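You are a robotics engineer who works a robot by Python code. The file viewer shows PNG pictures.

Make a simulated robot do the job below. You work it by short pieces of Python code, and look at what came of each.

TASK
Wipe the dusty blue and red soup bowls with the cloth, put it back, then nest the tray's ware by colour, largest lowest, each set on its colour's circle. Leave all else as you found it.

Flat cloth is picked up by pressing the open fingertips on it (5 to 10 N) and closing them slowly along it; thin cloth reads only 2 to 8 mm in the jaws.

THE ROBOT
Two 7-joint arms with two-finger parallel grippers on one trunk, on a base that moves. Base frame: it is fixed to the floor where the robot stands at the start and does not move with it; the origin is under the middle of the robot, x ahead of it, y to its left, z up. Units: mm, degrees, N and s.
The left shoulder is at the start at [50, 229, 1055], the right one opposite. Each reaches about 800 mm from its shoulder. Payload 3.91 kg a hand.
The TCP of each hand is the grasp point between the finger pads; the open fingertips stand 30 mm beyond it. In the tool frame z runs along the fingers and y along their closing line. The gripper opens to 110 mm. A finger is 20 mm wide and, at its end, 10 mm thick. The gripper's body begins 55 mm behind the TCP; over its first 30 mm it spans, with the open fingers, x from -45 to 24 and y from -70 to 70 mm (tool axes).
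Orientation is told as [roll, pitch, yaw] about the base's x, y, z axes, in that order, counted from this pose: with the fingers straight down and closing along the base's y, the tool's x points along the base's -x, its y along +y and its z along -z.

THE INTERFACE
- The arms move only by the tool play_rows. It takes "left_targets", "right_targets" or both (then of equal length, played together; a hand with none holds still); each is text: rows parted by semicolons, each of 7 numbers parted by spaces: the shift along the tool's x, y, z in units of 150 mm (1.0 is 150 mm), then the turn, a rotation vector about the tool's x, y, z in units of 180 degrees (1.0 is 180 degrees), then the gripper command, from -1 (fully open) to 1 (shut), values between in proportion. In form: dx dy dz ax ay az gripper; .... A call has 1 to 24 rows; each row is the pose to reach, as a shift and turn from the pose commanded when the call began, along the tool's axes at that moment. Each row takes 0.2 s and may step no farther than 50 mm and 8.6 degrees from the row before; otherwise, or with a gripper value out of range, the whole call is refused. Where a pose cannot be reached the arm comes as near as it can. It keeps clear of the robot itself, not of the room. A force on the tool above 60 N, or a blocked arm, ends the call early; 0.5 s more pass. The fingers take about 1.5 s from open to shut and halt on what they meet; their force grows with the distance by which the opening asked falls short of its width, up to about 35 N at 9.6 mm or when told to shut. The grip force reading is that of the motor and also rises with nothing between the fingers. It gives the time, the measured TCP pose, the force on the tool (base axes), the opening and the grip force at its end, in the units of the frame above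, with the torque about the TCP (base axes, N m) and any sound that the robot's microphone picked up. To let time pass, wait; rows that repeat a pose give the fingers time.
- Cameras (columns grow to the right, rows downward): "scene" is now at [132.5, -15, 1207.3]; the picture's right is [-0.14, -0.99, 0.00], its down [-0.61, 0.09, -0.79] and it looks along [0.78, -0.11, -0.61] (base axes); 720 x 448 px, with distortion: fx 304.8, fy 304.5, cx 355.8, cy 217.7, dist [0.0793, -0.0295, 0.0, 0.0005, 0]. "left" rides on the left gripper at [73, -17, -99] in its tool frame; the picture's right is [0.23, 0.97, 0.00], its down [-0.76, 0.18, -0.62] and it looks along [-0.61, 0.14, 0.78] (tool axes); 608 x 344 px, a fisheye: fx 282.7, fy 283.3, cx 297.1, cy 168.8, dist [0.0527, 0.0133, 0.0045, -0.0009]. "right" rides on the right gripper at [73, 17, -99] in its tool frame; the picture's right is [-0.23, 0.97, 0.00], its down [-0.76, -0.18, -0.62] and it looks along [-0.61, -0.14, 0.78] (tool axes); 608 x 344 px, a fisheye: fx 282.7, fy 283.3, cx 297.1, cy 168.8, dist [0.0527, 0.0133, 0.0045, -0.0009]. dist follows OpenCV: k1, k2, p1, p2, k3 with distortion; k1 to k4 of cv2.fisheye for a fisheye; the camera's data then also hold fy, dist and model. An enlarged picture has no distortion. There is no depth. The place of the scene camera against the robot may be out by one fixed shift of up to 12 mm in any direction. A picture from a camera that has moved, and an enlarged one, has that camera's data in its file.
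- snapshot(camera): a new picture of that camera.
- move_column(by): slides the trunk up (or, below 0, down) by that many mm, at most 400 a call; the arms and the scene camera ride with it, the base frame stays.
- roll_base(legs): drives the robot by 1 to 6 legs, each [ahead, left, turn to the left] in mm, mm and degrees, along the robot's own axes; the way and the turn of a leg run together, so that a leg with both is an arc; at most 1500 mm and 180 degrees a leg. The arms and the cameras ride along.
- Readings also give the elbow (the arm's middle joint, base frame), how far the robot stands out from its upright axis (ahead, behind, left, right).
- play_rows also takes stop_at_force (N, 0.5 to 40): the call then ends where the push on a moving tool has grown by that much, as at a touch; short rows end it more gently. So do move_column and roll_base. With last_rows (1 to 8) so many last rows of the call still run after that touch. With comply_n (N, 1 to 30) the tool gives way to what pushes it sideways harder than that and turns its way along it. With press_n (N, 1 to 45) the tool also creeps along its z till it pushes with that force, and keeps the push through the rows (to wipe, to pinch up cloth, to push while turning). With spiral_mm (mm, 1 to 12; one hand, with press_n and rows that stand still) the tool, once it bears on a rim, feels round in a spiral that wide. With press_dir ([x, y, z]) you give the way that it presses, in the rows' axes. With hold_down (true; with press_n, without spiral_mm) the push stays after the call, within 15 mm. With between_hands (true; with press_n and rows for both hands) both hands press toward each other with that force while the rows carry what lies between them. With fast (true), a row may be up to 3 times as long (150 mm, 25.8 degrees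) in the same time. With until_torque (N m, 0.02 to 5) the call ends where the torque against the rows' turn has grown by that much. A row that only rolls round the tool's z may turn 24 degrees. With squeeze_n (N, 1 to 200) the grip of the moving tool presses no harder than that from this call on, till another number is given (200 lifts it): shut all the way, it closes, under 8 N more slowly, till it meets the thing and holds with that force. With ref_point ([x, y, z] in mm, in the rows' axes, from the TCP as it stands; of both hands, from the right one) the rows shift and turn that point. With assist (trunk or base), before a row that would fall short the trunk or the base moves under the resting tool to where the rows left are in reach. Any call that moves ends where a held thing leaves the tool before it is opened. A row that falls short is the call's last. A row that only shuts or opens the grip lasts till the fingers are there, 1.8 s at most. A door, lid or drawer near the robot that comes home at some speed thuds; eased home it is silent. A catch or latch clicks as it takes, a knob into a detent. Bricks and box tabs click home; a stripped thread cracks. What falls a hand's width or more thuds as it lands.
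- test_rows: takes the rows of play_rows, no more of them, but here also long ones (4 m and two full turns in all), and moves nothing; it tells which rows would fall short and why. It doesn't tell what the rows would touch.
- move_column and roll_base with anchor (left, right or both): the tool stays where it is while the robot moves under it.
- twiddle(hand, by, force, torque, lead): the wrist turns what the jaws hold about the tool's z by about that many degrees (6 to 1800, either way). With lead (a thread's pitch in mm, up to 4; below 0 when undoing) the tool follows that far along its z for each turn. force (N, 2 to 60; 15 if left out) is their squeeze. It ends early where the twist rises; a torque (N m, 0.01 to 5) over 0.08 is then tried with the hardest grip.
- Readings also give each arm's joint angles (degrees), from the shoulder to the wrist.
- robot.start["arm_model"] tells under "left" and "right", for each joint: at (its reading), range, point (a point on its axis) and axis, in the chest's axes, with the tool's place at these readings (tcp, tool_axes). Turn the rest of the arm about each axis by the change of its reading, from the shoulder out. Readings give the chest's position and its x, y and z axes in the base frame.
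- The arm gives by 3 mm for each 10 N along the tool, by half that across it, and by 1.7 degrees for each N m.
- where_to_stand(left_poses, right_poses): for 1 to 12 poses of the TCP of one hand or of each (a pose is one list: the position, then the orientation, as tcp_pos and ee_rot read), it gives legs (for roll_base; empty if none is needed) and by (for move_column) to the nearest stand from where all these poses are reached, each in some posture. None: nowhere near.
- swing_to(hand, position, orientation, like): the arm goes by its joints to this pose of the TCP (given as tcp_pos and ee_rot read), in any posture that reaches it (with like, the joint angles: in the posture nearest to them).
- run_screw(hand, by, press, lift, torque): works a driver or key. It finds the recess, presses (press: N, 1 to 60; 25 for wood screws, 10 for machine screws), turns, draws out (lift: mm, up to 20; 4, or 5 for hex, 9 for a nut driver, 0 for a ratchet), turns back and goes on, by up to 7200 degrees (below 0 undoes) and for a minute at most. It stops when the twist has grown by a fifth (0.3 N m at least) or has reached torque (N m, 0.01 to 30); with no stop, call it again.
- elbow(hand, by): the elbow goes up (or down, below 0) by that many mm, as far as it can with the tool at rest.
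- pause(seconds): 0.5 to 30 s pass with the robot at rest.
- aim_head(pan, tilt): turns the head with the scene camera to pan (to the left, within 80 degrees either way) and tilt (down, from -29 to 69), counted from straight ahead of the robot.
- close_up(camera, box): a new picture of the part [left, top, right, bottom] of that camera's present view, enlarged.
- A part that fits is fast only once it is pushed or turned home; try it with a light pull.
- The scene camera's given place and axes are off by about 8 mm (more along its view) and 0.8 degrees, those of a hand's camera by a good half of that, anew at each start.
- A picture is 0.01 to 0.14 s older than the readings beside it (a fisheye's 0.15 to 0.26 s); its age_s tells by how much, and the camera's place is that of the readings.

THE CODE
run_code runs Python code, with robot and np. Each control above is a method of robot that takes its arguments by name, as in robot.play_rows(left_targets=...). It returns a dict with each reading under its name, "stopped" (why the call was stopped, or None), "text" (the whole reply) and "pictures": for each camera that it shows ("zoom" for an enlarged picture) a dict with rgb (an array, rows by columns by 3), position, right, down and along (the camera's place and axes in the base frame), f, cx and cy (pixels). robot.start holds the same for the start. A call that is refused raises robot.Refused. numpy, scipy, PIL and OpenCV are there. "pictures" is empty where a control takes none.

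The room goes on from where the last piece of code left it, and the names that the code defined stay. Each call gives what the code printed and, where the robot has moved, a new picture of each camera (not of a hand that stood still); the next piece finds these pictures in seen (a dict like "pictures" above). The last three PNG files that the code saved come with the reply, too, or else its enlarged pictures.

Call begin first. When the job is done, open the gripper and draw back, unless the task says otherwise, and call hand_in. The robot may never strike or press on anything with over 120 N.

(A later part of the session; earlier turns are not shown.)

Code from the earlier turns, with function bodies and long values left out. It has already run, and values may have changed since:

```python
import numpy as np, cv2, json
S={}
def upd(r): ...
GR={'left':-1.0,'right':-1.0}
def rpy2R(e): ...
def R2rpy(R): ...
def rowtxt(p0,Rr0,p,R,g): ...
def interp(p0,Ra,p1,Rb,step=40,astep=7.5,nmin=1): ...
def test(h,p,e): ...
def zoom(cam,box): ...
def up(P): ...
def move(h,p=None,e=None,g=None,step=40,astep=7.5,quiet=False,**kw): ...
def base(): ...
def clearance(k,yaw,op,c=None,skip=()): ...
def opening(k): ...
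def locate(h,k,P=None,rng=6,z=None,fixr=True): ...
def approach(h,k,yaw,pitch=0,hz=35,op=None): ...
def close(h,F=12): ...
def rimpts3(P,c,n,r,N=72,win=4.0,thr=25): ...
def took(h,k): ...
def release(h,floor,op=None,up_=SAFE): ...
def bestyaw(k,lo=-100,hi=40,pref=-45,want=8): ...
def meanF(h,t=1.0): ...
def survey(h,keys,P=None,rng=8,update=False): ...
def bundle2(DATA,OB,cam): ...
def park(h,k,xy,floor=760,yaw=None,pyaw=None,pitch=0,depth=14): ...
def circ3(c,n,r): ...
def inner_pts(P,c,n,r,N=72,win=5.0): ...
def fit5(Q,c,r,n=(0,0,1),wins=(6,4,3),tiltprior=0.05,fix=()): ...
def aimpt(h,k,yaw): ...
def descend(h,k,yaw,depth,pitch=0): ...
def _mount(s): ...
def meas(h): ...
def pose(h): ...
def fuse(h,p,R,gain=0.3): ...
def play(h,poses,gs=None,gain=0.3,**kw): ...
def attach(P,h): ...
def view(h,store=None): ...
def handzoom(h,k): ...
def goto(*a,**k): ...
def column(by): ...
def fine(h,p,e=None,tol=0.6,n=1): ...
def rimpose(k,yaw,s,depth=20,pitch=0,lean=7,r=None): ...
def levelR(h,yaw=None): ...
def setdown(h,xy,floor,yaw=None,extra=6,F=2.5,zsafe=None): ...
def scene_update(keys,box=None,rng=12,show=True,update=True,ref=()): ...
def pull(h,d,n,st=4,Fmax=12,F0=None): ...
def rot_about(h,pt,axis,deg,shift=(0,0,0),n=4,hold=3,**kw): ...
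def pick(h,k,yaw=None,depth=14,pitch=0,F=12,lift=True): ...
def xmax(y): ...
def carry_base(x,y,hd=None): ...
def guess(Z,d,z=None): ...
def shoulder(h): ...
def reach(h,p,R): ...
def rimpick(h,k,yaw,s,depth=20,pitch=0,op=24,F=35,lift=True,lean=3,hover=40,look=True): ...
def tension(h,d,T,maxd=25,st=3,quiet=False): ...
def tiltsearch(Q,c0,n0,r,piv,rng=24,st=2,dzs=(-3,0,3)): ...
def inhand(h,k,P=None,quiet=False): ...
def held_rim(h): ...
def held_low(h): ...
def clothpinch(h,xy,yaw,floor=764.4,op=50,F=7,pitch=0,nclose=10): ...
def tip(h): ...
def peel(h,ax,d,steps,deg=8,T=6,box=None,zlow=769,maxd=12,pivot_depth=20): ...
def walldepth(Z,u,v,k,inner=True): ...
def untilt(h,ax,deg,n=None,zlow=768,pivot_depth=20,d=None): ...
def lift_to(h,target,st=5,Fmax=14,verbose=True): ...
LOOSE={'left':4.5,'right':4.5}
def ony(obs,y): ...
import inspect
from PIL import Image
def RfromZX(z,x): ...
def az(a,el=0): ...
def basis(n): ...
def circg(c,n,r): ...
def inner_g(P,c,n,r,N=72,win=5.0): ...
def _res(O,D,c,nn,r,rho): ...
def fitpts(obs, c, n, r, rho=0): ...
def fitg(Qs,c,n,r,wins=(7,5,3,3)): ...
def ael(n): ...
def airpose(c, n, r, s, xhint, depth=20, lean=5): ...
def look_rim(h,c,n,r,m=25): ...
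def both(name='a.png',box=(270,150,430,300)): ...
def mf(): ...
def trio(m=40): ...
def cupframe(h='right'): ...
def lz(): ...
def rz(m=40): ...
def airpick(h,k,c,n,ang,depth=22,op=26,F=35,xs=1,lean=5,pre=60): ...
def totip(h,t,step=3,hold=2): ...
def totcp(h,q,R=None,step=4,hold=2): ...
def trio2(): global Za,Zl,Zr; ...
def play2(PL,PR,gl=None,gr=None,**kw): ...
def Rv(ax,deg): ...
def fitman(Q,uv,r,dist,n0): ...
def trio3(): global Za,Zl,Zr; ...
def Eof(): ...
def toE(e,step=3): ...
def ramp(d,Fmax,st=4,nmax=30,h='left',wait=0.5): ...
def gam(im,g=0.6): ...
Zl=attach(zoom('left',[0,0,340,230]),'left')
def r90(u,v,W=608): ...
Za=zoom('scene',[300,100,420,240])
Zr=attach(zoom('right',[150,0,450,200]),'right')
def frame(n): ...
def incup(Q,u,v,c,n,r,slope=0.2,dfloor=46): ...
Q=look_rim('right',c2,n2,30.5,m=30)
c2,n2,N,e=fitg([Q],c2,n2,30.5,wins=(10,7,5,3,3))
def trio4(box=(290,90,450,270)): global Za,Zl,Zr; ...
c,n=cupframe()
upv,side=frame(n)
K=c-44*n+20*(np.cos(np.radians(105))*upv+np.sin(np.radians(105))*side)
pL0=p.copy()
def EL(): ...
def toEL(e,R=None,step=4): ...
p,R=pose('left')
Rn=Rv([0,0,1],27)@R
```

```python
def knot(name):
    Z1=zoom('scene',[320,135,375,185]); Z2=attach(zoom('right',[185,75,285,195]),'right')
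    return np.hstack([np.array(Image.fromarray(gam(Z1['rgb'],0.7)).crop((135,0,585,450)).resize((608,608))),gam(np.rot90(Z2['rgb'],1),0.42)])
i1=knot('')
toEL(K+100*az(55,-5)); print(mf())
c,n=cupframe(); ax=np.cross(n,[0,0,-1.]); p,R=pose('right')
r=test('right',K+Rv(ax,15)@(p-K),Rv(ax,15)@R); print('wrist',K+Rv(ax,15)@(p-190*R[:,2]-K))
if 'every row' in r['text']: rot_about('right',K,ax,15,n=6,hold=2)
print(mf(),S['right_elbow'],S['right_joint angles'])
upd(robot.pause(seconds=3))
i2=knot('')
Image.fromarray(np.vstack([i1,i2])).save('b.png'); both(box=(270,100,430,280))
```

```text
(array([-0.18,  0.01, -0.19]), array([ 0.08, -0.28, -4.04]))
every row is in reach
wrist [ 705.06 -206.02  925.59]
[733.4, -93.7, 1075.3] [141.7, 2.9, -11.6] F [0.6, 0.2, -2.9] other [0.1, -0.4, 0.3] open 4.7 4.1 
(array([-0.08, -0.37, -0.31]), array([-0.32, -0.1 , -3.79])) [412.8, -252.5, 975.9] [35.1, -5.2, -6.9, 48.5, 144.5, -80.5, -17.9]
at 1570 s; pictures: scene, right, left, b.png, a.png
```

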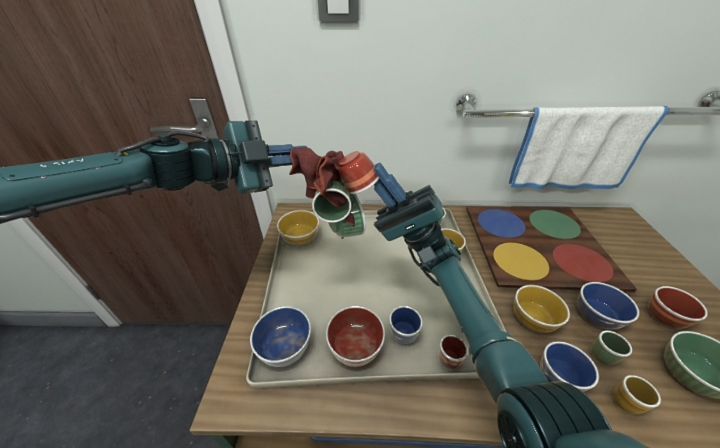

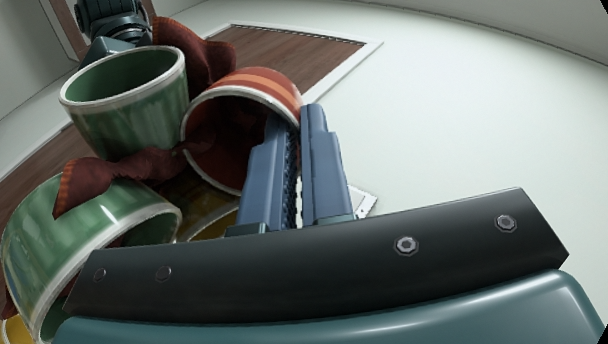

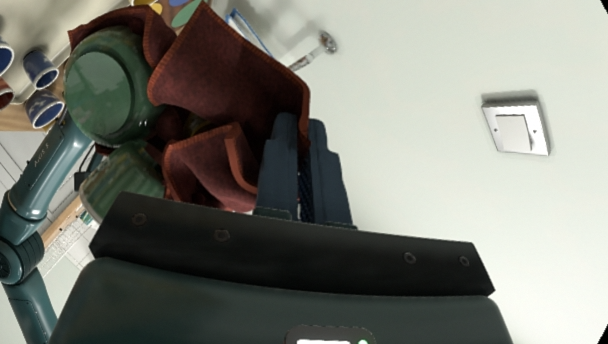

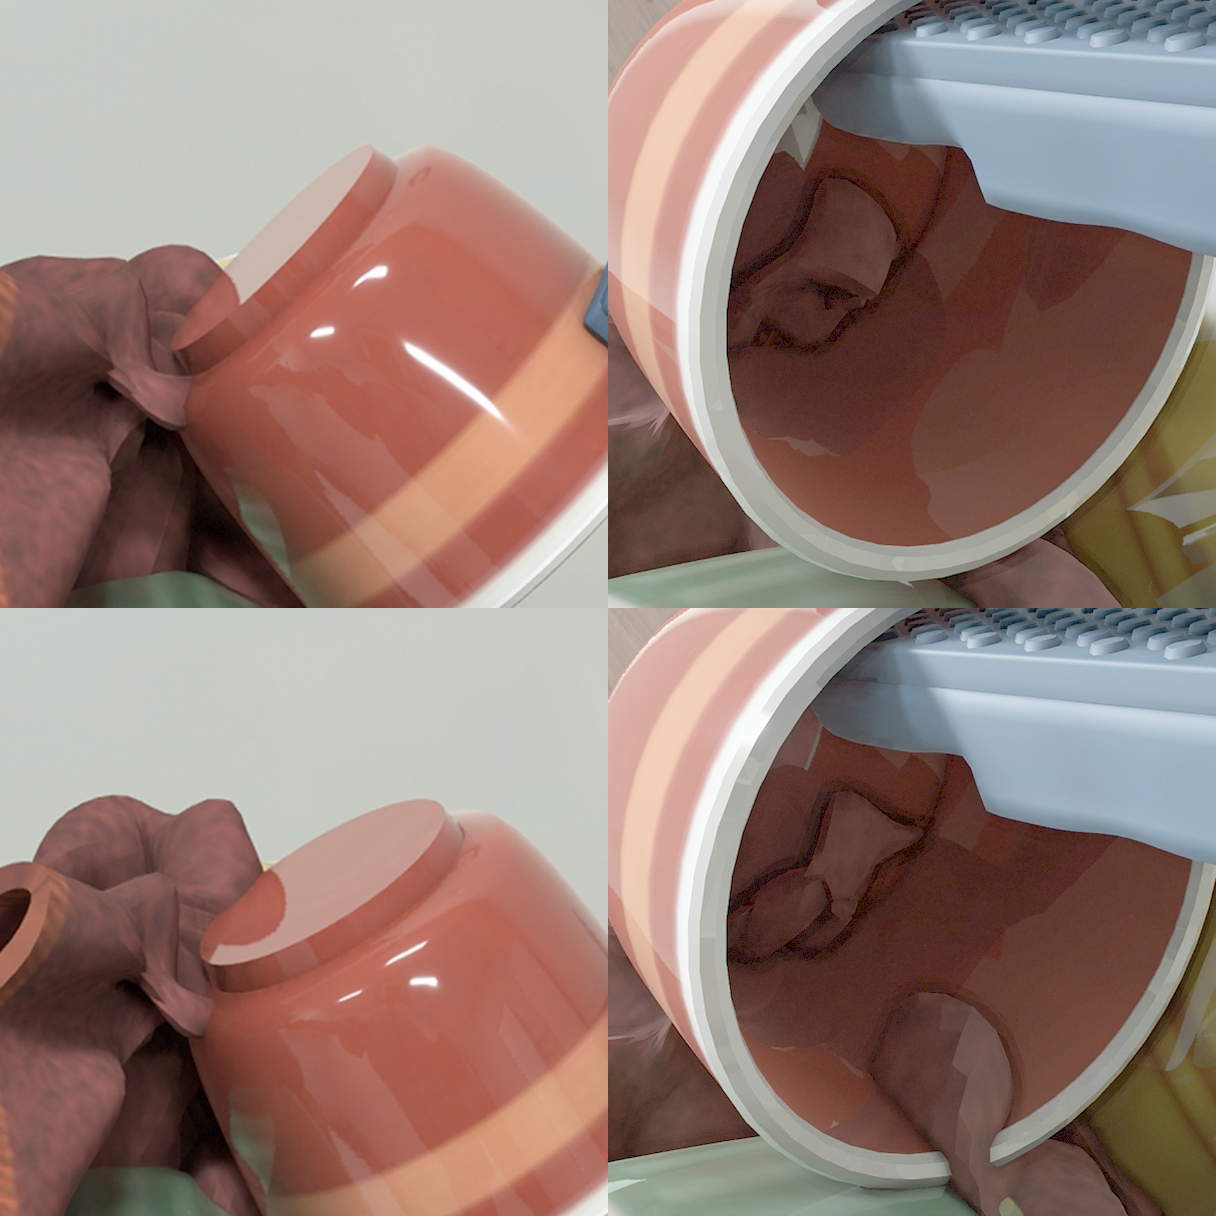

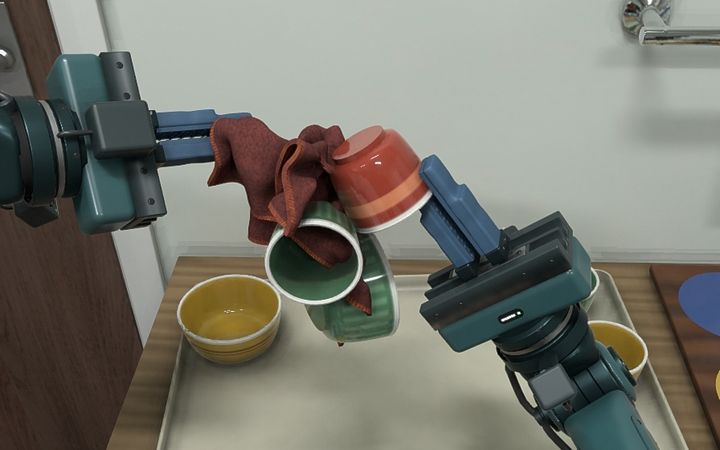

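```python
c,n=cupframe(); ax=np.cross(n,[0,0,1.]); print(ael(n))
rot_about('right',K,ax,45,n=14,hold=2); rot_about('right',K,ax,45,n=14,hold=2)
rot_about('right',K,[0,0,1],-30,shift=[25,-15,15],n=12,hold=2); K=K+[25,-15,15]
print(K,ael(cupframe()[1]),mf(),S['right_joint angles'],S['right_elbow'])
toEL(K+112*az(80,-15)); print(mf())
trio4(box=(270,90,450,270))
```

```text
[-105.4  -56.9]
[736.6, -84.1, 1131.0] [97.0, 4.9, -14.5] F [-0.4, 1.0, -3.6] other [-0.5, 0.1, -0.9] open 4.7 4.1 
[749.1, -41.1, 1163.6] [52.0, 4.0, -18.0] F [0.3, 0.7, -4.2] other [0.6, 0.0, -0.7] open 4.7 4.1 
[765.9, -52.8, 1179.3] [52.0, 4.4, -48.2] F [0.1, 0.3, -4.6] other [0.4, -0.1, -1.3] open 4.7 4.1 
[ 779.46  -39.87 1106.94] [-135.4   33.1] (array([ 0.02,  0.05, -0.18]), array([-0.3 ,  0.11, -4.03])) [79.6, 23.0, -61.4, 87.7, 65.8, -63.2, 110.4] [507.0, -388.7, 1178.3]
(array([ 0.05, -0.34, -0.05]), array([-0.03, -0.04, -4.17]))
at 1583 s; pictures: scene, right, left, a.png, b.png, c.png
```

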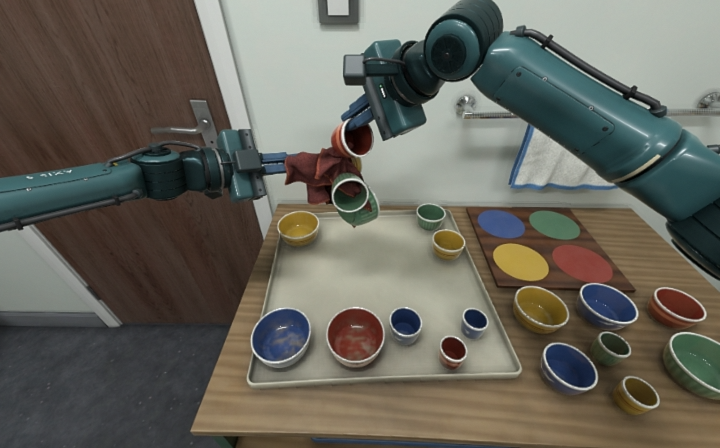

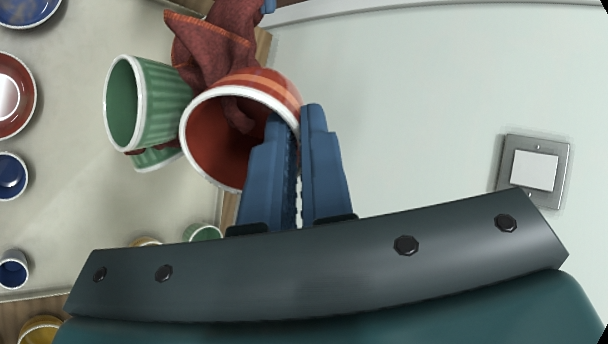

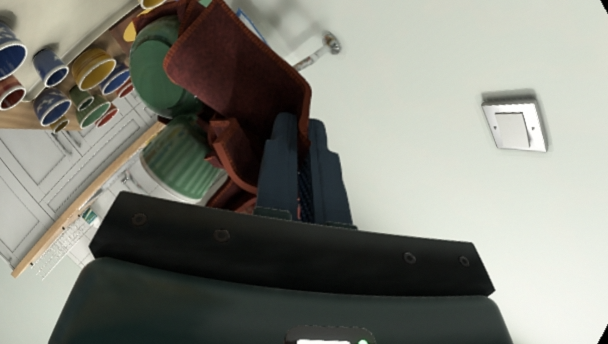

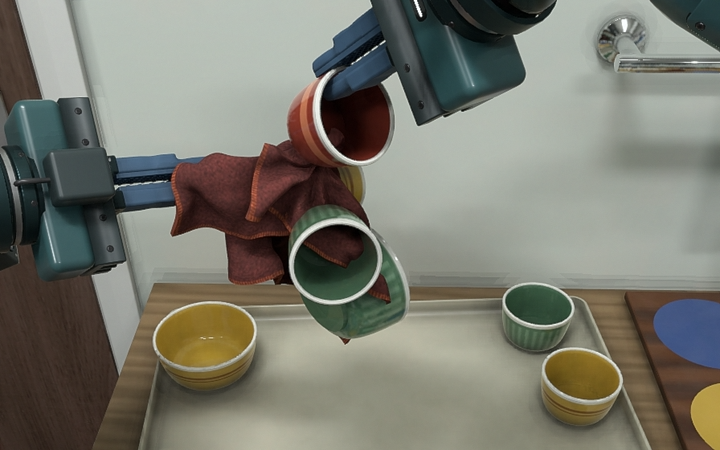

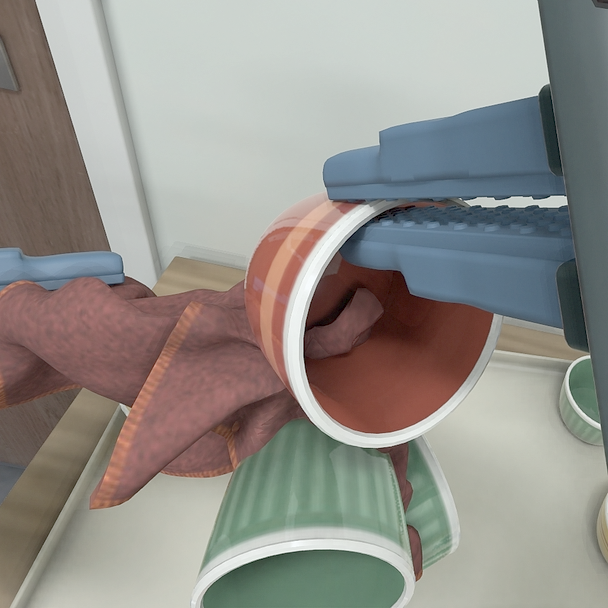

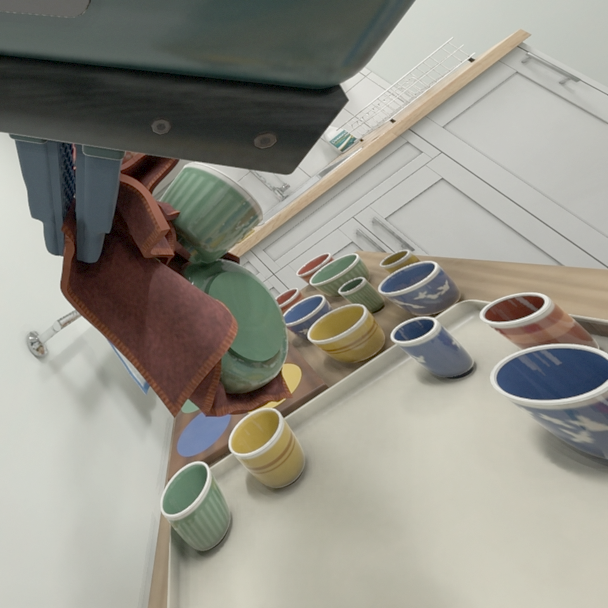

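```python
p,R0=pose('left')
def rollL(deg,pointaz=-55,el=-12):
    z=az(pointaz,el); Rb=RfromZX(z,[0,0,-1]); return Rv(z,deg)@Rb
print(np.round(R0,2)); print(np.round(rollL(-50),2),np.round(rollL(50),2))
for A_,rho,el,ro in ((110,112,-10,-40),(140,112,-8,-20),(170,110,-5,0),(200,105,-5,20)):
    Rn=rollL(ro); e=K+rho*az(A_,el)
    r=test('left',e-15*Rn[:,2],Rn)
    if 'every row' not in r['text']: break
    toEL(e,Rn,step=5); a,b=mf(); print(A_,a,b,S['left_joint angles'])
    if np.linalg.norm(a)>7: break
trio4(box=(270,90,450,270))
```

```text
[[ 0.56  0.61  0.56]
 [ 0.55  0.23 -0.81]
 [-0.62  0.76 -0.21]]
[[-0.7   0.44  0.56]
 [-0.33  0.5  -0.8 ]
 [-0.63 -0.75 -0.21]] [[ 0.55  0.62  0.56]
 [ 0.55  0.24 -0.8 ]
 [-0.63  0.75 -0.21]]
left hand would fall short: row 1 (row 1: the arm is stretched; short by 33.0 mm and 94.0 degrees; no clear posture reaches the last pose from here; it does with the base 100.0 mm ahead and 0.0 to the left; it does with the tool turned by [0.0, -30.0, 0.0] degrees about the base axes; with assist the robot looks for a place from which the rows are in reach)
at 1583 s; pictures: scene, a.png, b.png, c.png
```

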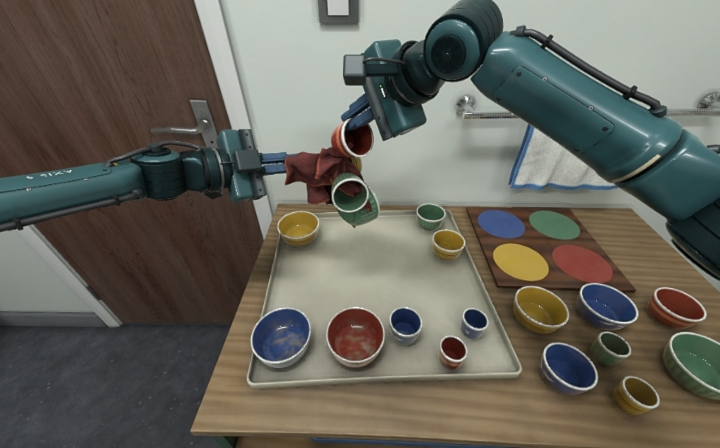

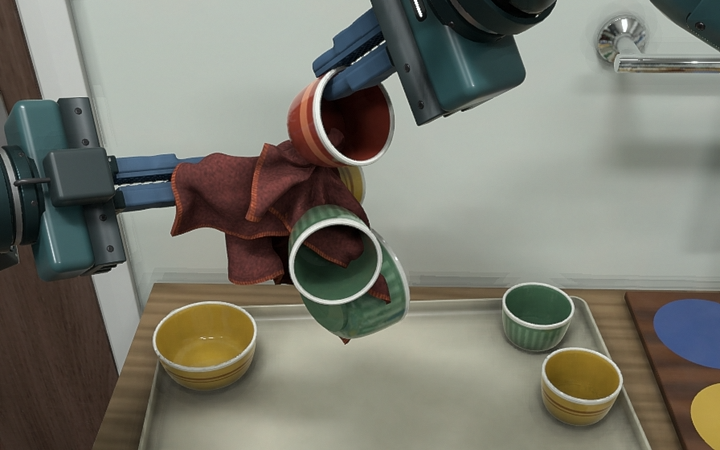

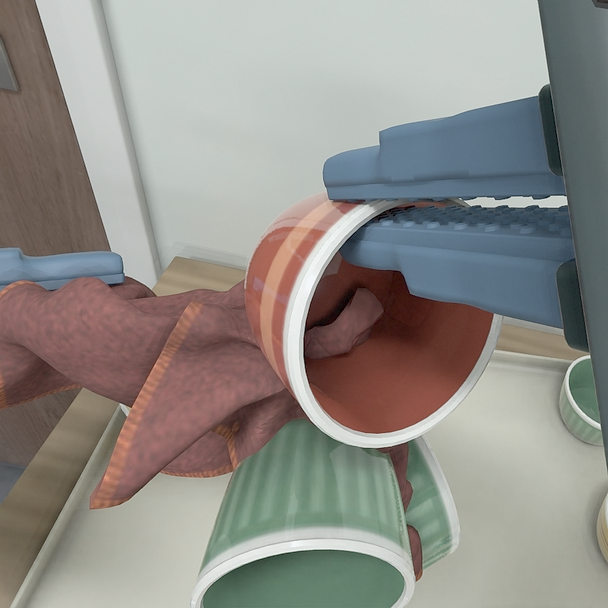

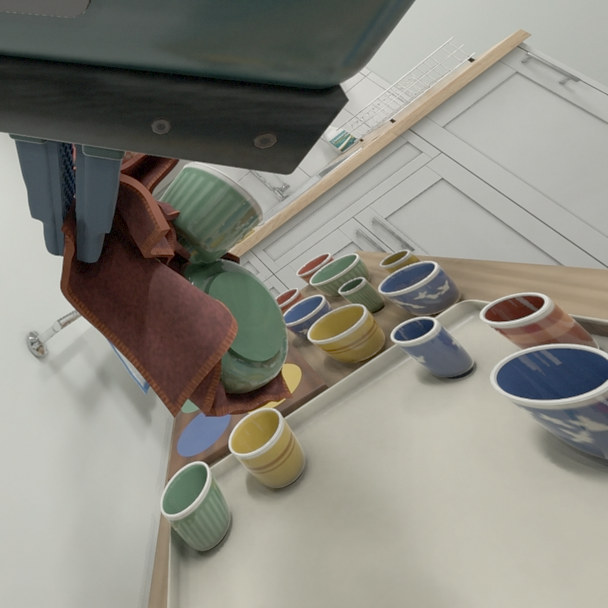

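```python
print(S['left_joint angles'],pose('left')[0],K)
for A_,rho,el,ro in ((110,112,-10,40),(140,112,-8,20),(170,110,-5,0),(200,105,-5,-20),(222,105,0,-30)):
    Rn=rollL(ro); e=K+rho*az(A_,el); print(A_,e.round(0),'reach %.0f'%reach('left',e-15*Rn[:,2],Rn),end=' ')
    r=test('left',e-15*Rn[:,2],Rn)
```

```text
[83.5, 47.7, -98.2, 84.0, -1.5, 18.1, 33.8] [ 789.1   78.8 1082.7] [ 779.46  -39.87 1106.94]
110 [ 742.   64. 1087.] reach 421 left hand would fall short: row 1 (row 1: the arm is stretched; short by 4.0 mm and 7.0 degrees; no clear posture reaches the last pose from here; it does with the base 100.0 mm ahead and 0.0 to the left; it does with the tool turned by [5.0, -30.0, 0.0] degrees about the base axes; with assist the robot looks for a place from which the rows are in reach)
140 [ 695.   31. 1091.] reach 372 left hand would fall short: row 1 (row 1: the arm is stretched; short by 20.0 mm and 25.0 degrees; no clear posture reaches the last pose from here; it does with the base 200.0 mm ahead and 0.0 to the left; with assist the robot looks for a place from which the rows are in reach)
170 [ 672.  -21. 1097.] reach 349 left hand would fall short: row 1 (row 1: the arm is stretched; short by 40.0 mm and 41.0 degrees; no clear posture reaches the last pose from here; it does with the base 200.0 mm ahead and 0.0 to the left; with assist the robot looks for a place from which the rows are in reach)
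200 [ 681.  -76. 1098.] reach 368 left hand would fall short: row 1 (row 1: the arm would meet the other arm; short by 72.0 mm and 69.0 degrees; no clear posture reaches the last pose from here; it does with the base 300.0 mm ahead and 0.0 to the left; with assist the robot looks for a place from which the rows are in reach)
222 [ 701. -110. 1107.] reach 394 left hand would fall short: row 1 (row 1: joint 4 at its end (1 is at the shoulder); short by 149.0 mm and 127.0 degrees; no clear posture reaches the last pose from here; it does with the base 300.0 mm ahead and 0.0 to the left; with assist the robot looks for a place from which the rows are in reach)
at 1583 s; pictures: scene
```

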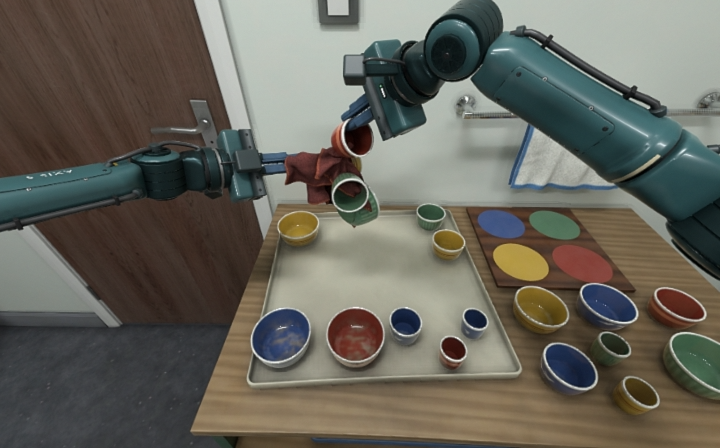

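```python
def tq(h,p,R):
    p0,Ra=pose(h); ps=interp(p0,Ra,np.array(p,float),R,step=25,astep=6)[:24]
    r=robot.test_rows(**{h+'_targets':'; '.join(rowtxt(p0,Ra,a,b,GR[h]) for a,b in ps)}); return r['text']
for pa,pe,ro in ((-55,-12,50),(-55,-12,40),(-70,-12,40),(-80,-12,40),(-55,-30,40),(-70,-30,40),(-70,5,40)):
    Rn=rollL(ro,pa,pe); e=K+112*az(110,-10); print(pa,pe,ro,tq('left',e-15*Rn[:,2],Rn)[:170])
print(S['chest position'],S['left_elbow'])
```

```text
-55 -12 50 left hand would fall short: row 21 (row 21: the arm is stretched; short by 5.0 mm and 6.0 degrees; no clear posture reaches the last pose from here; it does with the base
-55 -12 40 left hand would fall short: row 23 (row 23: the arm is stretched; short by 4.0 mm and 7.0 degrees; no clear posture reaches the last pose from here; it does with the base
-70 -12 40 every row is in reach
-80 -12 40 every row is in reach
-55 -30 40 left hand would fall short: row 17, 18, 19, 20, 21, 22, 23, 24 (row 17: joint 5, 7 at its end (1 is at the shoulder); short by 2.0 mm and 4.0 degrees; no clear posture re
-70 -30 40 left hand would fall short: row 17, 18, 19, 20, 21, 22 (row 17: joint 3, 7 at its end (1 is at the shoulder); short by 1.0 mm and 3.0 degrees; no clear posture reaches th
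-70 5 40 every row is in reach
[167.8, -52.2, 1221.5] [437.3, 392.5, 1195.0]
at 1583 s; pictures: scene
```

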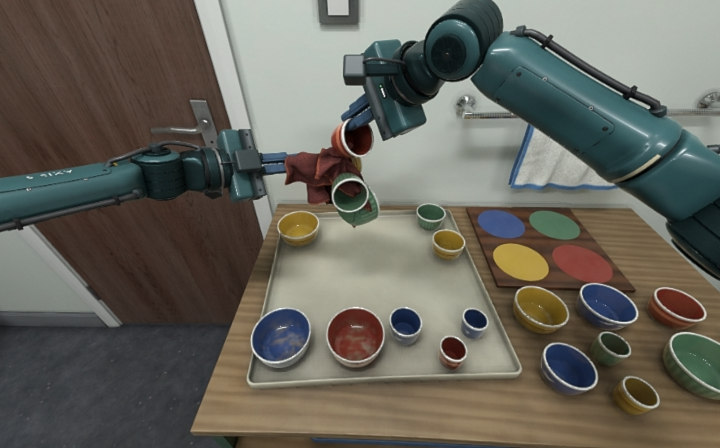

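```python
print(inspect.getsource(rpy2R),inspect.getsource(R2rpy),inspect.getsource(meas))
R0=np.diag([-1.,1,-1])
for h in ('left','right'): print(h,np.round(pose(h)[1],2),pose(h)[0])
print(cupframe()[0],ael(cupframe()[1]))
import dis
G_=set()
for nm,f in list(globals().items()):
    if inspect.isfunction(f):
        G_|={i.argval for i in dis.get_instructions(f) if i.opname=='LOAD_GLOBAL' and i.argval in globals() and not inspect.isfunction(globals()[i.argval]) and not inspect.ismodule(globals()[i.argval])}
print(sorted(G_))
```

```text
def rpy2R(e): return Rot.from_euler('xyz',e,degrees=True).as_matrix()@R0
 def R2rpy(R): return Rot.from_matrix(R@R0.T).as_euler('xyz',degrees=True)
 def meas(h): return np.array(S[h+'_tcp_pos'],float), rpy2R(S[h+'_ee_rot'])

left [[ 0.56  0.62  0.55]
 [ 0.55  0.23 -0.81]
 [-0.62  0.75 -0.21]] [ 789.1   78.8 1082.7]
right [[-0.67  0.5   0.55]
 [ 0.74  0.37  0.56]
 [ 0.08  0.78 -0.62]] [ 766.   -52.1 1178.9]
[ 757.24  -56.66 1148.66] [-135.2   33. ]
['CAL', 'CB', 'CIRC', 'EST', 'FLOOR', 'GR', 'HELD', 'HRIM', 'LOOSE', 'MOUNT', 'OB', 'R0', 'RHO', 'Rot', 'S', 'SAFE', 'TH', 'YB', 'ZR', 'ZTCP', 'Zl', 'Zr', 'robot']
at 1583 s; pictures: none, as the robot has not moved
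```

```python
for A_,rho,el,ro in ((110,112,-10,40),(140,112,-8,20),(170,110,-5,0),(200,105,-5,-15)):
    Rn=rollL(ro,-58); e=K+rho*az(A_,el); tx=tq('left',e-15*Rn[:,2],Rn); print(tx[:200])
    if 'every row' not in tx: break
    toEL(e,Rn,step=5); a,b=mf(); print(A_,a,b,S['left_joint angles'])
    if np.linalg.norm(a)>7: break
trio4(box=(270,90,450,270))
```

```text
every row is in reach
110 [ 0.64 -0.13 -0.63] [-0.49  0.59 -3.91] [86.0, 55.2, -101.1, 97.8, 1.5, 14.2, 40.6]
every row is in reach
140 [ 1.84 -0.35 -0.99] [-2.26  0.37 -3.52] [86.0, 57.3, -101.6, 110.1, 10.4, 3.9, 50.9]
every row is in reach
170 [ 3.4   1.19 -1.  ] [-3.48 -0.95 -3.17] [80.7, 52.2, -94.7, 115.5, 20.0, -7.6, 60.3]
every row is in reach
200 [ 2.8   2.99 -1.26] [-2.8  -2.71 -2.91] [75.0, 42.1, -87.4, 111.7, 25.0, -15.1, 67.9]
at 1599 s; pictures: scene, left, a.png, b.png, c.png
```

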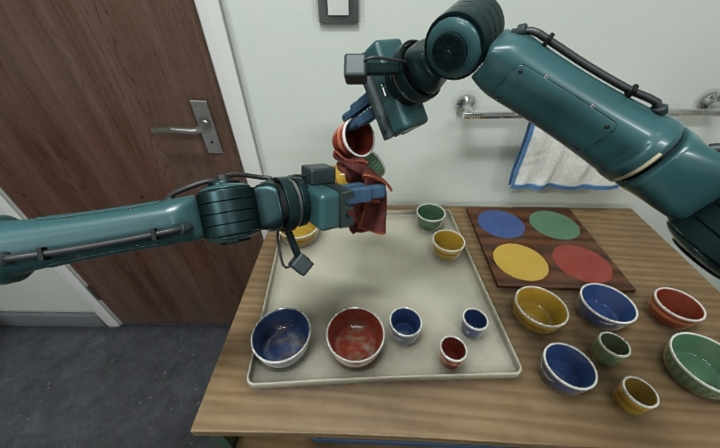

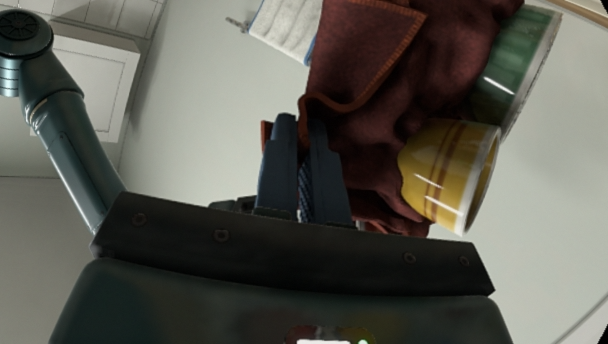

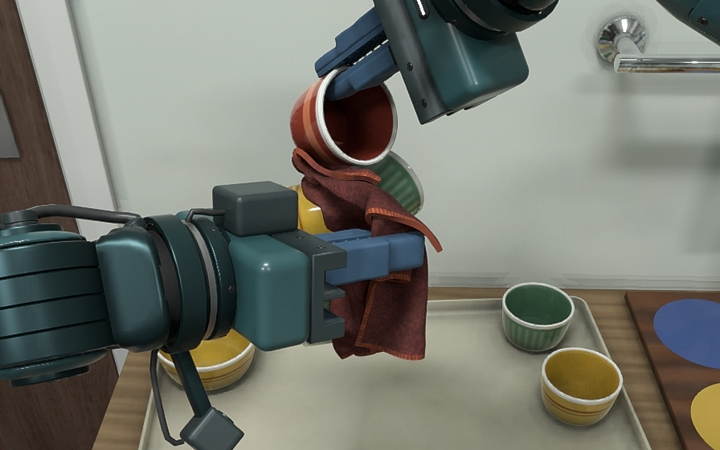

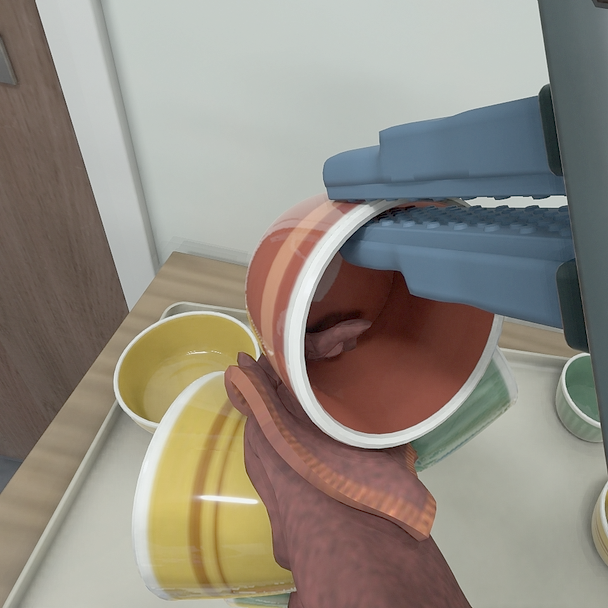

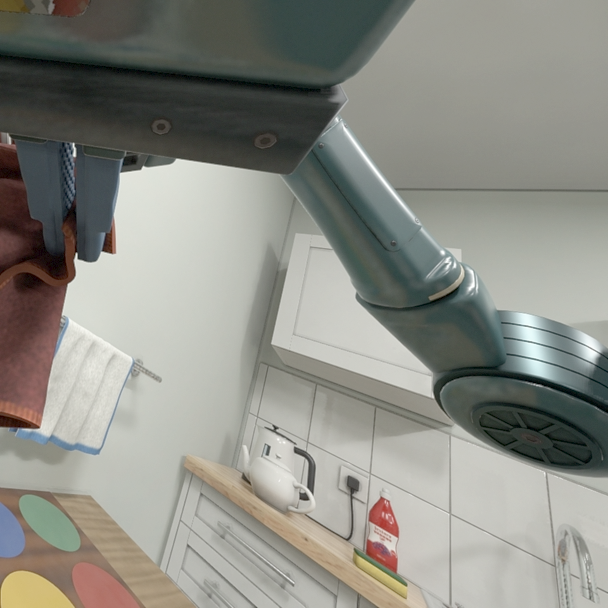

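```python
LOOSE['left']=20; LOOSE['right']=20
toEL(K+102*az(215,10)); print(mf())
d=az(220,12)
def rampw(d,Fmax,st=3,nmax=25,pry=6.3):
    Fp=0
    for i in range(nmax):
        p,R=pose('left'); r=play('left',[(p+d*st,R)]*3,gain=0); a,b=mf(); F=np.linalg.norm(a)
        rel=np.array(S['left_tcp_pos'])-np.array(S['right_tcp_pos'])
        print(i,'F %.1f'%F,'L',a,'R',b,S['right_torque'],S['left_opening'],S['right_opening'],'rel %.0f'%(rel@d),'<-- GAVE' if F<Fp-0.5 else '',r['stopped'] or '')
        if F>Fmax or r['stopped'] or S['right_opening']>pry or S['right_opening']<3.3 or S['left_opening']<3 or (b[2]>-1.5 and np.linalg.norm(b)<1.6): break
        Fp=F
rampw(d,12)
trio4(box=(290,90,450,270))
```

```text
(array([ 3.04,  6.05, -4.09]), array([-2.82, -6.11,  0.01]))
0 F 8.8 L [ 3.51  6.69 -4.44] R [-3.4  -6.48  0.32] [-0.43, 0.41, 0.24] 4.5 4.8 rel 64  
1 F 9.6 L [ 4.17  7.19 -4.88] R [-4.28 -7.37  0.58] [-0.51, 0.42, 0.2] 4.5 4.8 rel 64  
2 F 11.0 L [ 4.94  8.2  -5.37] R [-4.86 -8.01  1.2 ] [-0.52, 0.49, 0.24] 4.8 4.9 rel 66  
3 F 11.4 L [ 5.55  8.38 -5.3 ] R [-5.47 -8.2   1.11] [-0.53, 0.56, 0.27] 4.9 5.3 rel 69  
4 F 11.5 L [ 5.58  8.53 -5.3 ] R [-5.67 -8.56  1.22] [-0.55, 0.55, 0.26] 4.9 5.4 rel 73  
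5 F 11.9 L [ 5.91  8.68 -5.67] R [-6.33 -8.87  1.28] [-0.57, 0.6, 0.28] 5.0 5.7 rel 74  
6 F 12.1 L [ 6.37  8.83 -5.39] R [-6.47 -9.06  1.43] [-0.58, 0.58, 0.27] 5.0 6.3 rel 77
at 1615 s; pictures: scene, left, a.png, b.png, c.png
```

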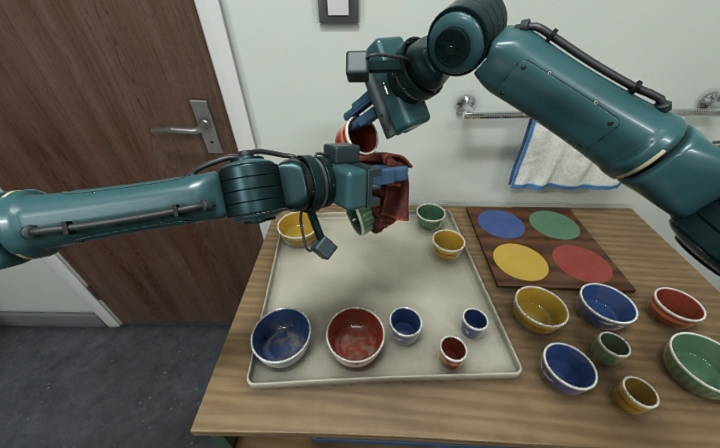

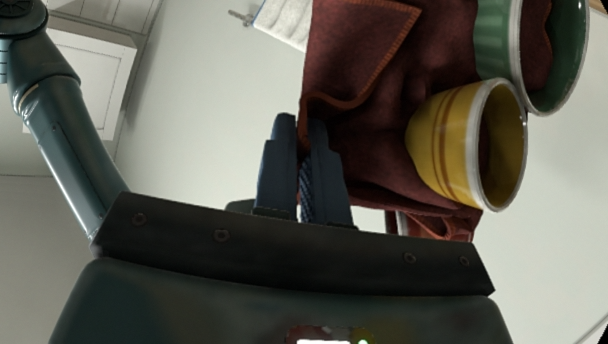

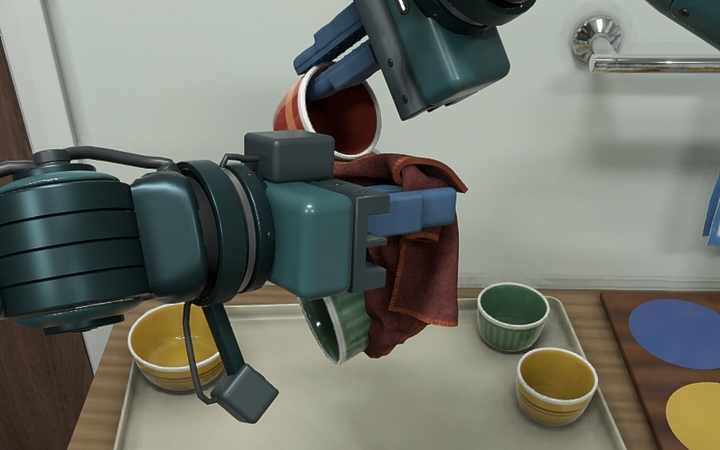

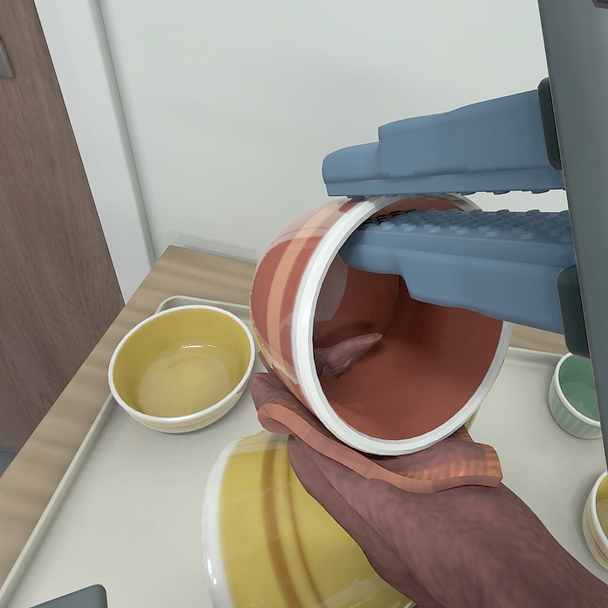

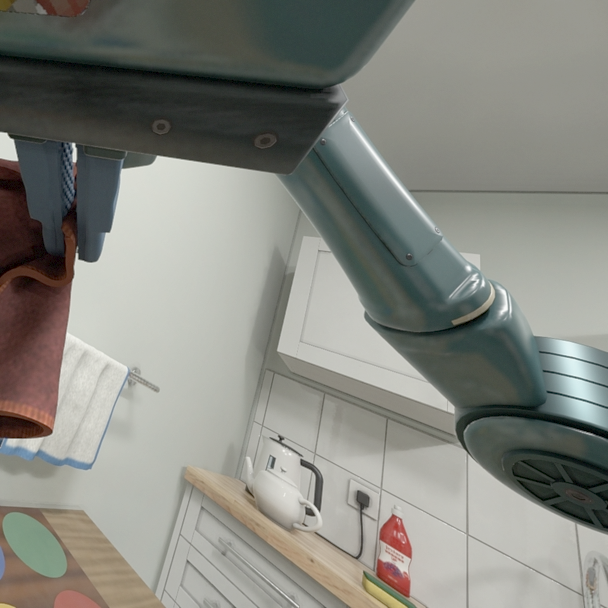

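```python
toEL(K+100*az(205,-3)); print(mf(),S['right_opening'])
for A_,rho,el,ro in ((170,105,-5,-10),(140,108,-8,-10),(110,110,-10,-10),(80,110,-12,-10)):
    Rn=rollL(ro,-55); e=K+rho*az(A_,el); tx=tq('left',e-15*Rn[:,2],Rn)
    if 'every row' not in tx: print(tx[:200]); break
    toEL(e,Rn,step=5); a,b=mf(); print(A_,a,b,S['left_joint angles'])
    if np.linalg.norm(a)>7: break
c,n=cupframe()
rot_about('right',K,[0,0,1],15,shift=[-20,-15,-10],n=8,hold=2); K=K+[-20,-15,-10]
c,n=cupframe(); ax=np.cross(n,[0,0,-1.])
rot_about('right',K,ax,40,n=13,hold=2); rot_about('right',K,ax,38,n=13,hold=2)
print(K,ael(cupframe()[1]),mf(),S['right_joint angles'],S['right_elbow'])
trio4(box=(270,90,450,270))
```

```text
(array([ 1.08,  1.55, -1.09]), array([-1.18, -1.76, -3.22])) 4.8
170 [ 0.53  0.16 -0.34] [-0.62 -0.33 -3.83] [73.6, 51.4, -86.6, 116.4, 24.1, -13.1, 63.8]
140 [ 0.44 -0.16 -0.18] [-0.52  0.11 -3.68] [81.8, 57.1, -96.6, 111.8, 29.0, -1.5, 61.8]
110 [ 0.38 -0.37 -0.27] [-0.25  0.21 -3.91] [91.2, 54.6, -108.5, 100.1, 29.4, 10.3, 65.7]
80 [ 0.08 -0.28 -0.43] [ 0.25  0.33 -3.77] [93.6, 46.0, -113.0, 84.6, 28.6, 18.7, 71.0]
[750.0, -68.6, 1168.4] [52.2, 4.2, -33.1] F [0.8, 1.5, -3.9] other [-0.6, -1.2, -0.4] open 4.8 4.1 
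[728.6, -104.9, 1139.9] [91.9, 5.1, -29.6] F [0.6, 1.8, -4.1] other [-1.2, -1.5, -0.7] open 4.8 4.1 
[721.1, -117.9, 1093.4] [129.8, 3.6, -26.6] F [1.1, 3.6, -3.7] other [-1.1, -2.8, -1.0] open 4.8 4.1 
[ 759.46  -54.87 1096.94] [-120.2  -45. ] (array([-1.05, -3.04, -0.28]), array([ 1.1 ,  3.45, -3.77])) [22.3, -0.1, -6.9, 78.1, 133.9, -55.7, -11.8] [353.6, -281.1, 940.2]
at 1644 s; pictures: scene, right, left, a.png, b.png, c.png
```

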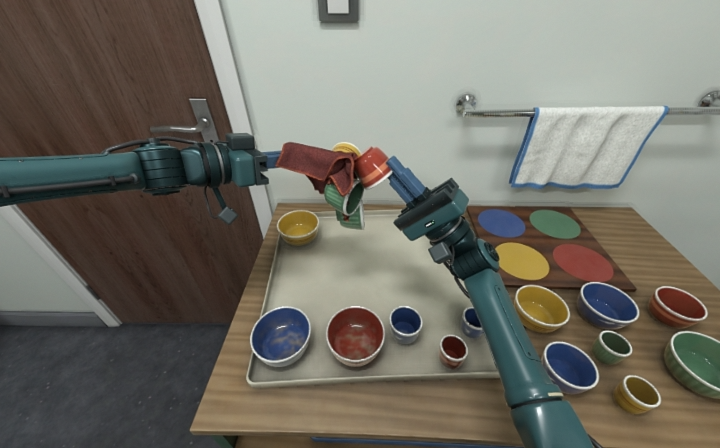

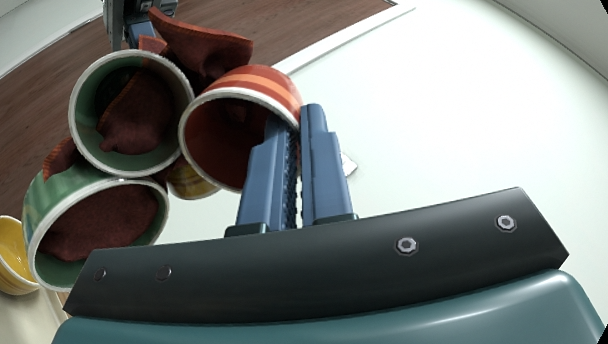

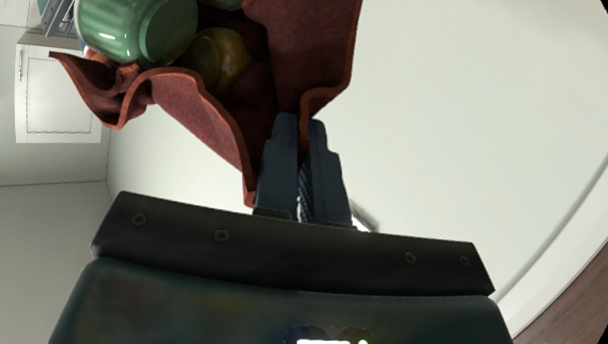

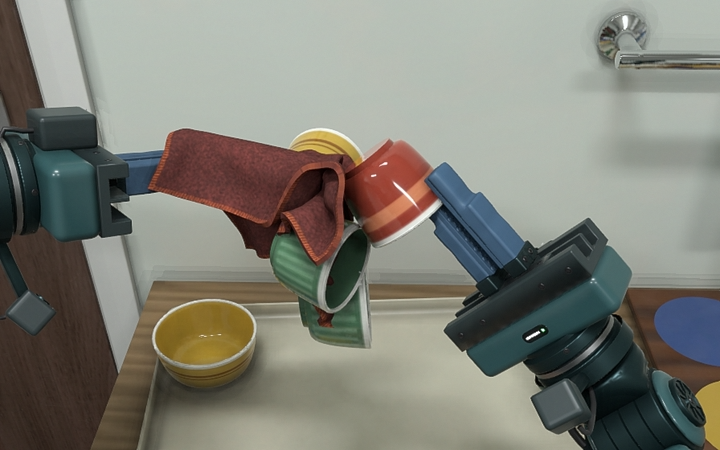

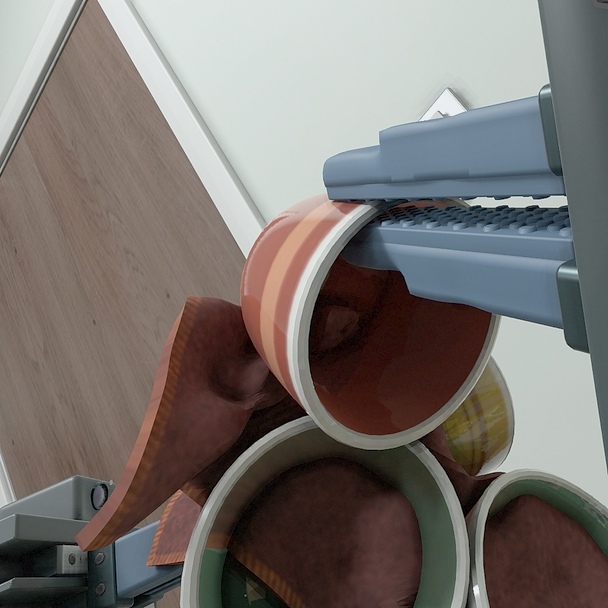

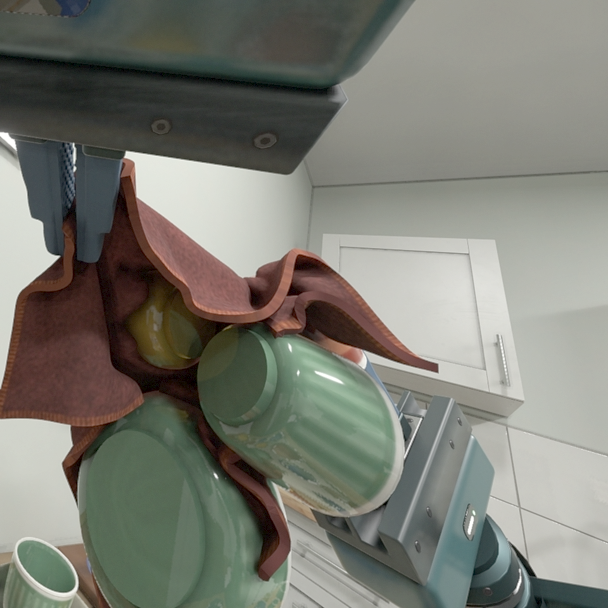

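```python
for rho,ro,pa in ((112,-35,-48),(100,-62,-42),(92,-90,-38)):
    Rn=rollL(ro,pa,-8); e=K+rho*az(68,-12); tx=tq('left',e-15*Rn[:,2],Rn)
    if 'every row' not in tx: print(tx[:200]); break
    toEL(e,Rn,step=4); a,b=mf(); print(ro,a,b,S['left_joint angles'],S['left_opening'])
    if np.linalg.norm(a)>9: break
trio4(box=(270,90,450,270))
```

```text
-35 [-0.33 -1.22 -0.15] [ 0.52  1.17 -4.12] [78.7, 46.4, -94.7, 89.1, 43.3, 6.5, 73.0] 4.1
-62 [-0.43 -0.85 -0.21] [ 0.21  0.82 -4.06] [56.6, 42.9, -64.1, 95.0, 46.1, -12.0, 81.8] 4.1
-90 [-0.78 -2.08 -0.32] [ 0.9   1.81 -3.78] [43.4, 34.9, -45.2, 97.8, 42.1, -23.9, 101.1] 4.1
at 1656 s; pictures: scene, left, a.png, b.png, c.png
```

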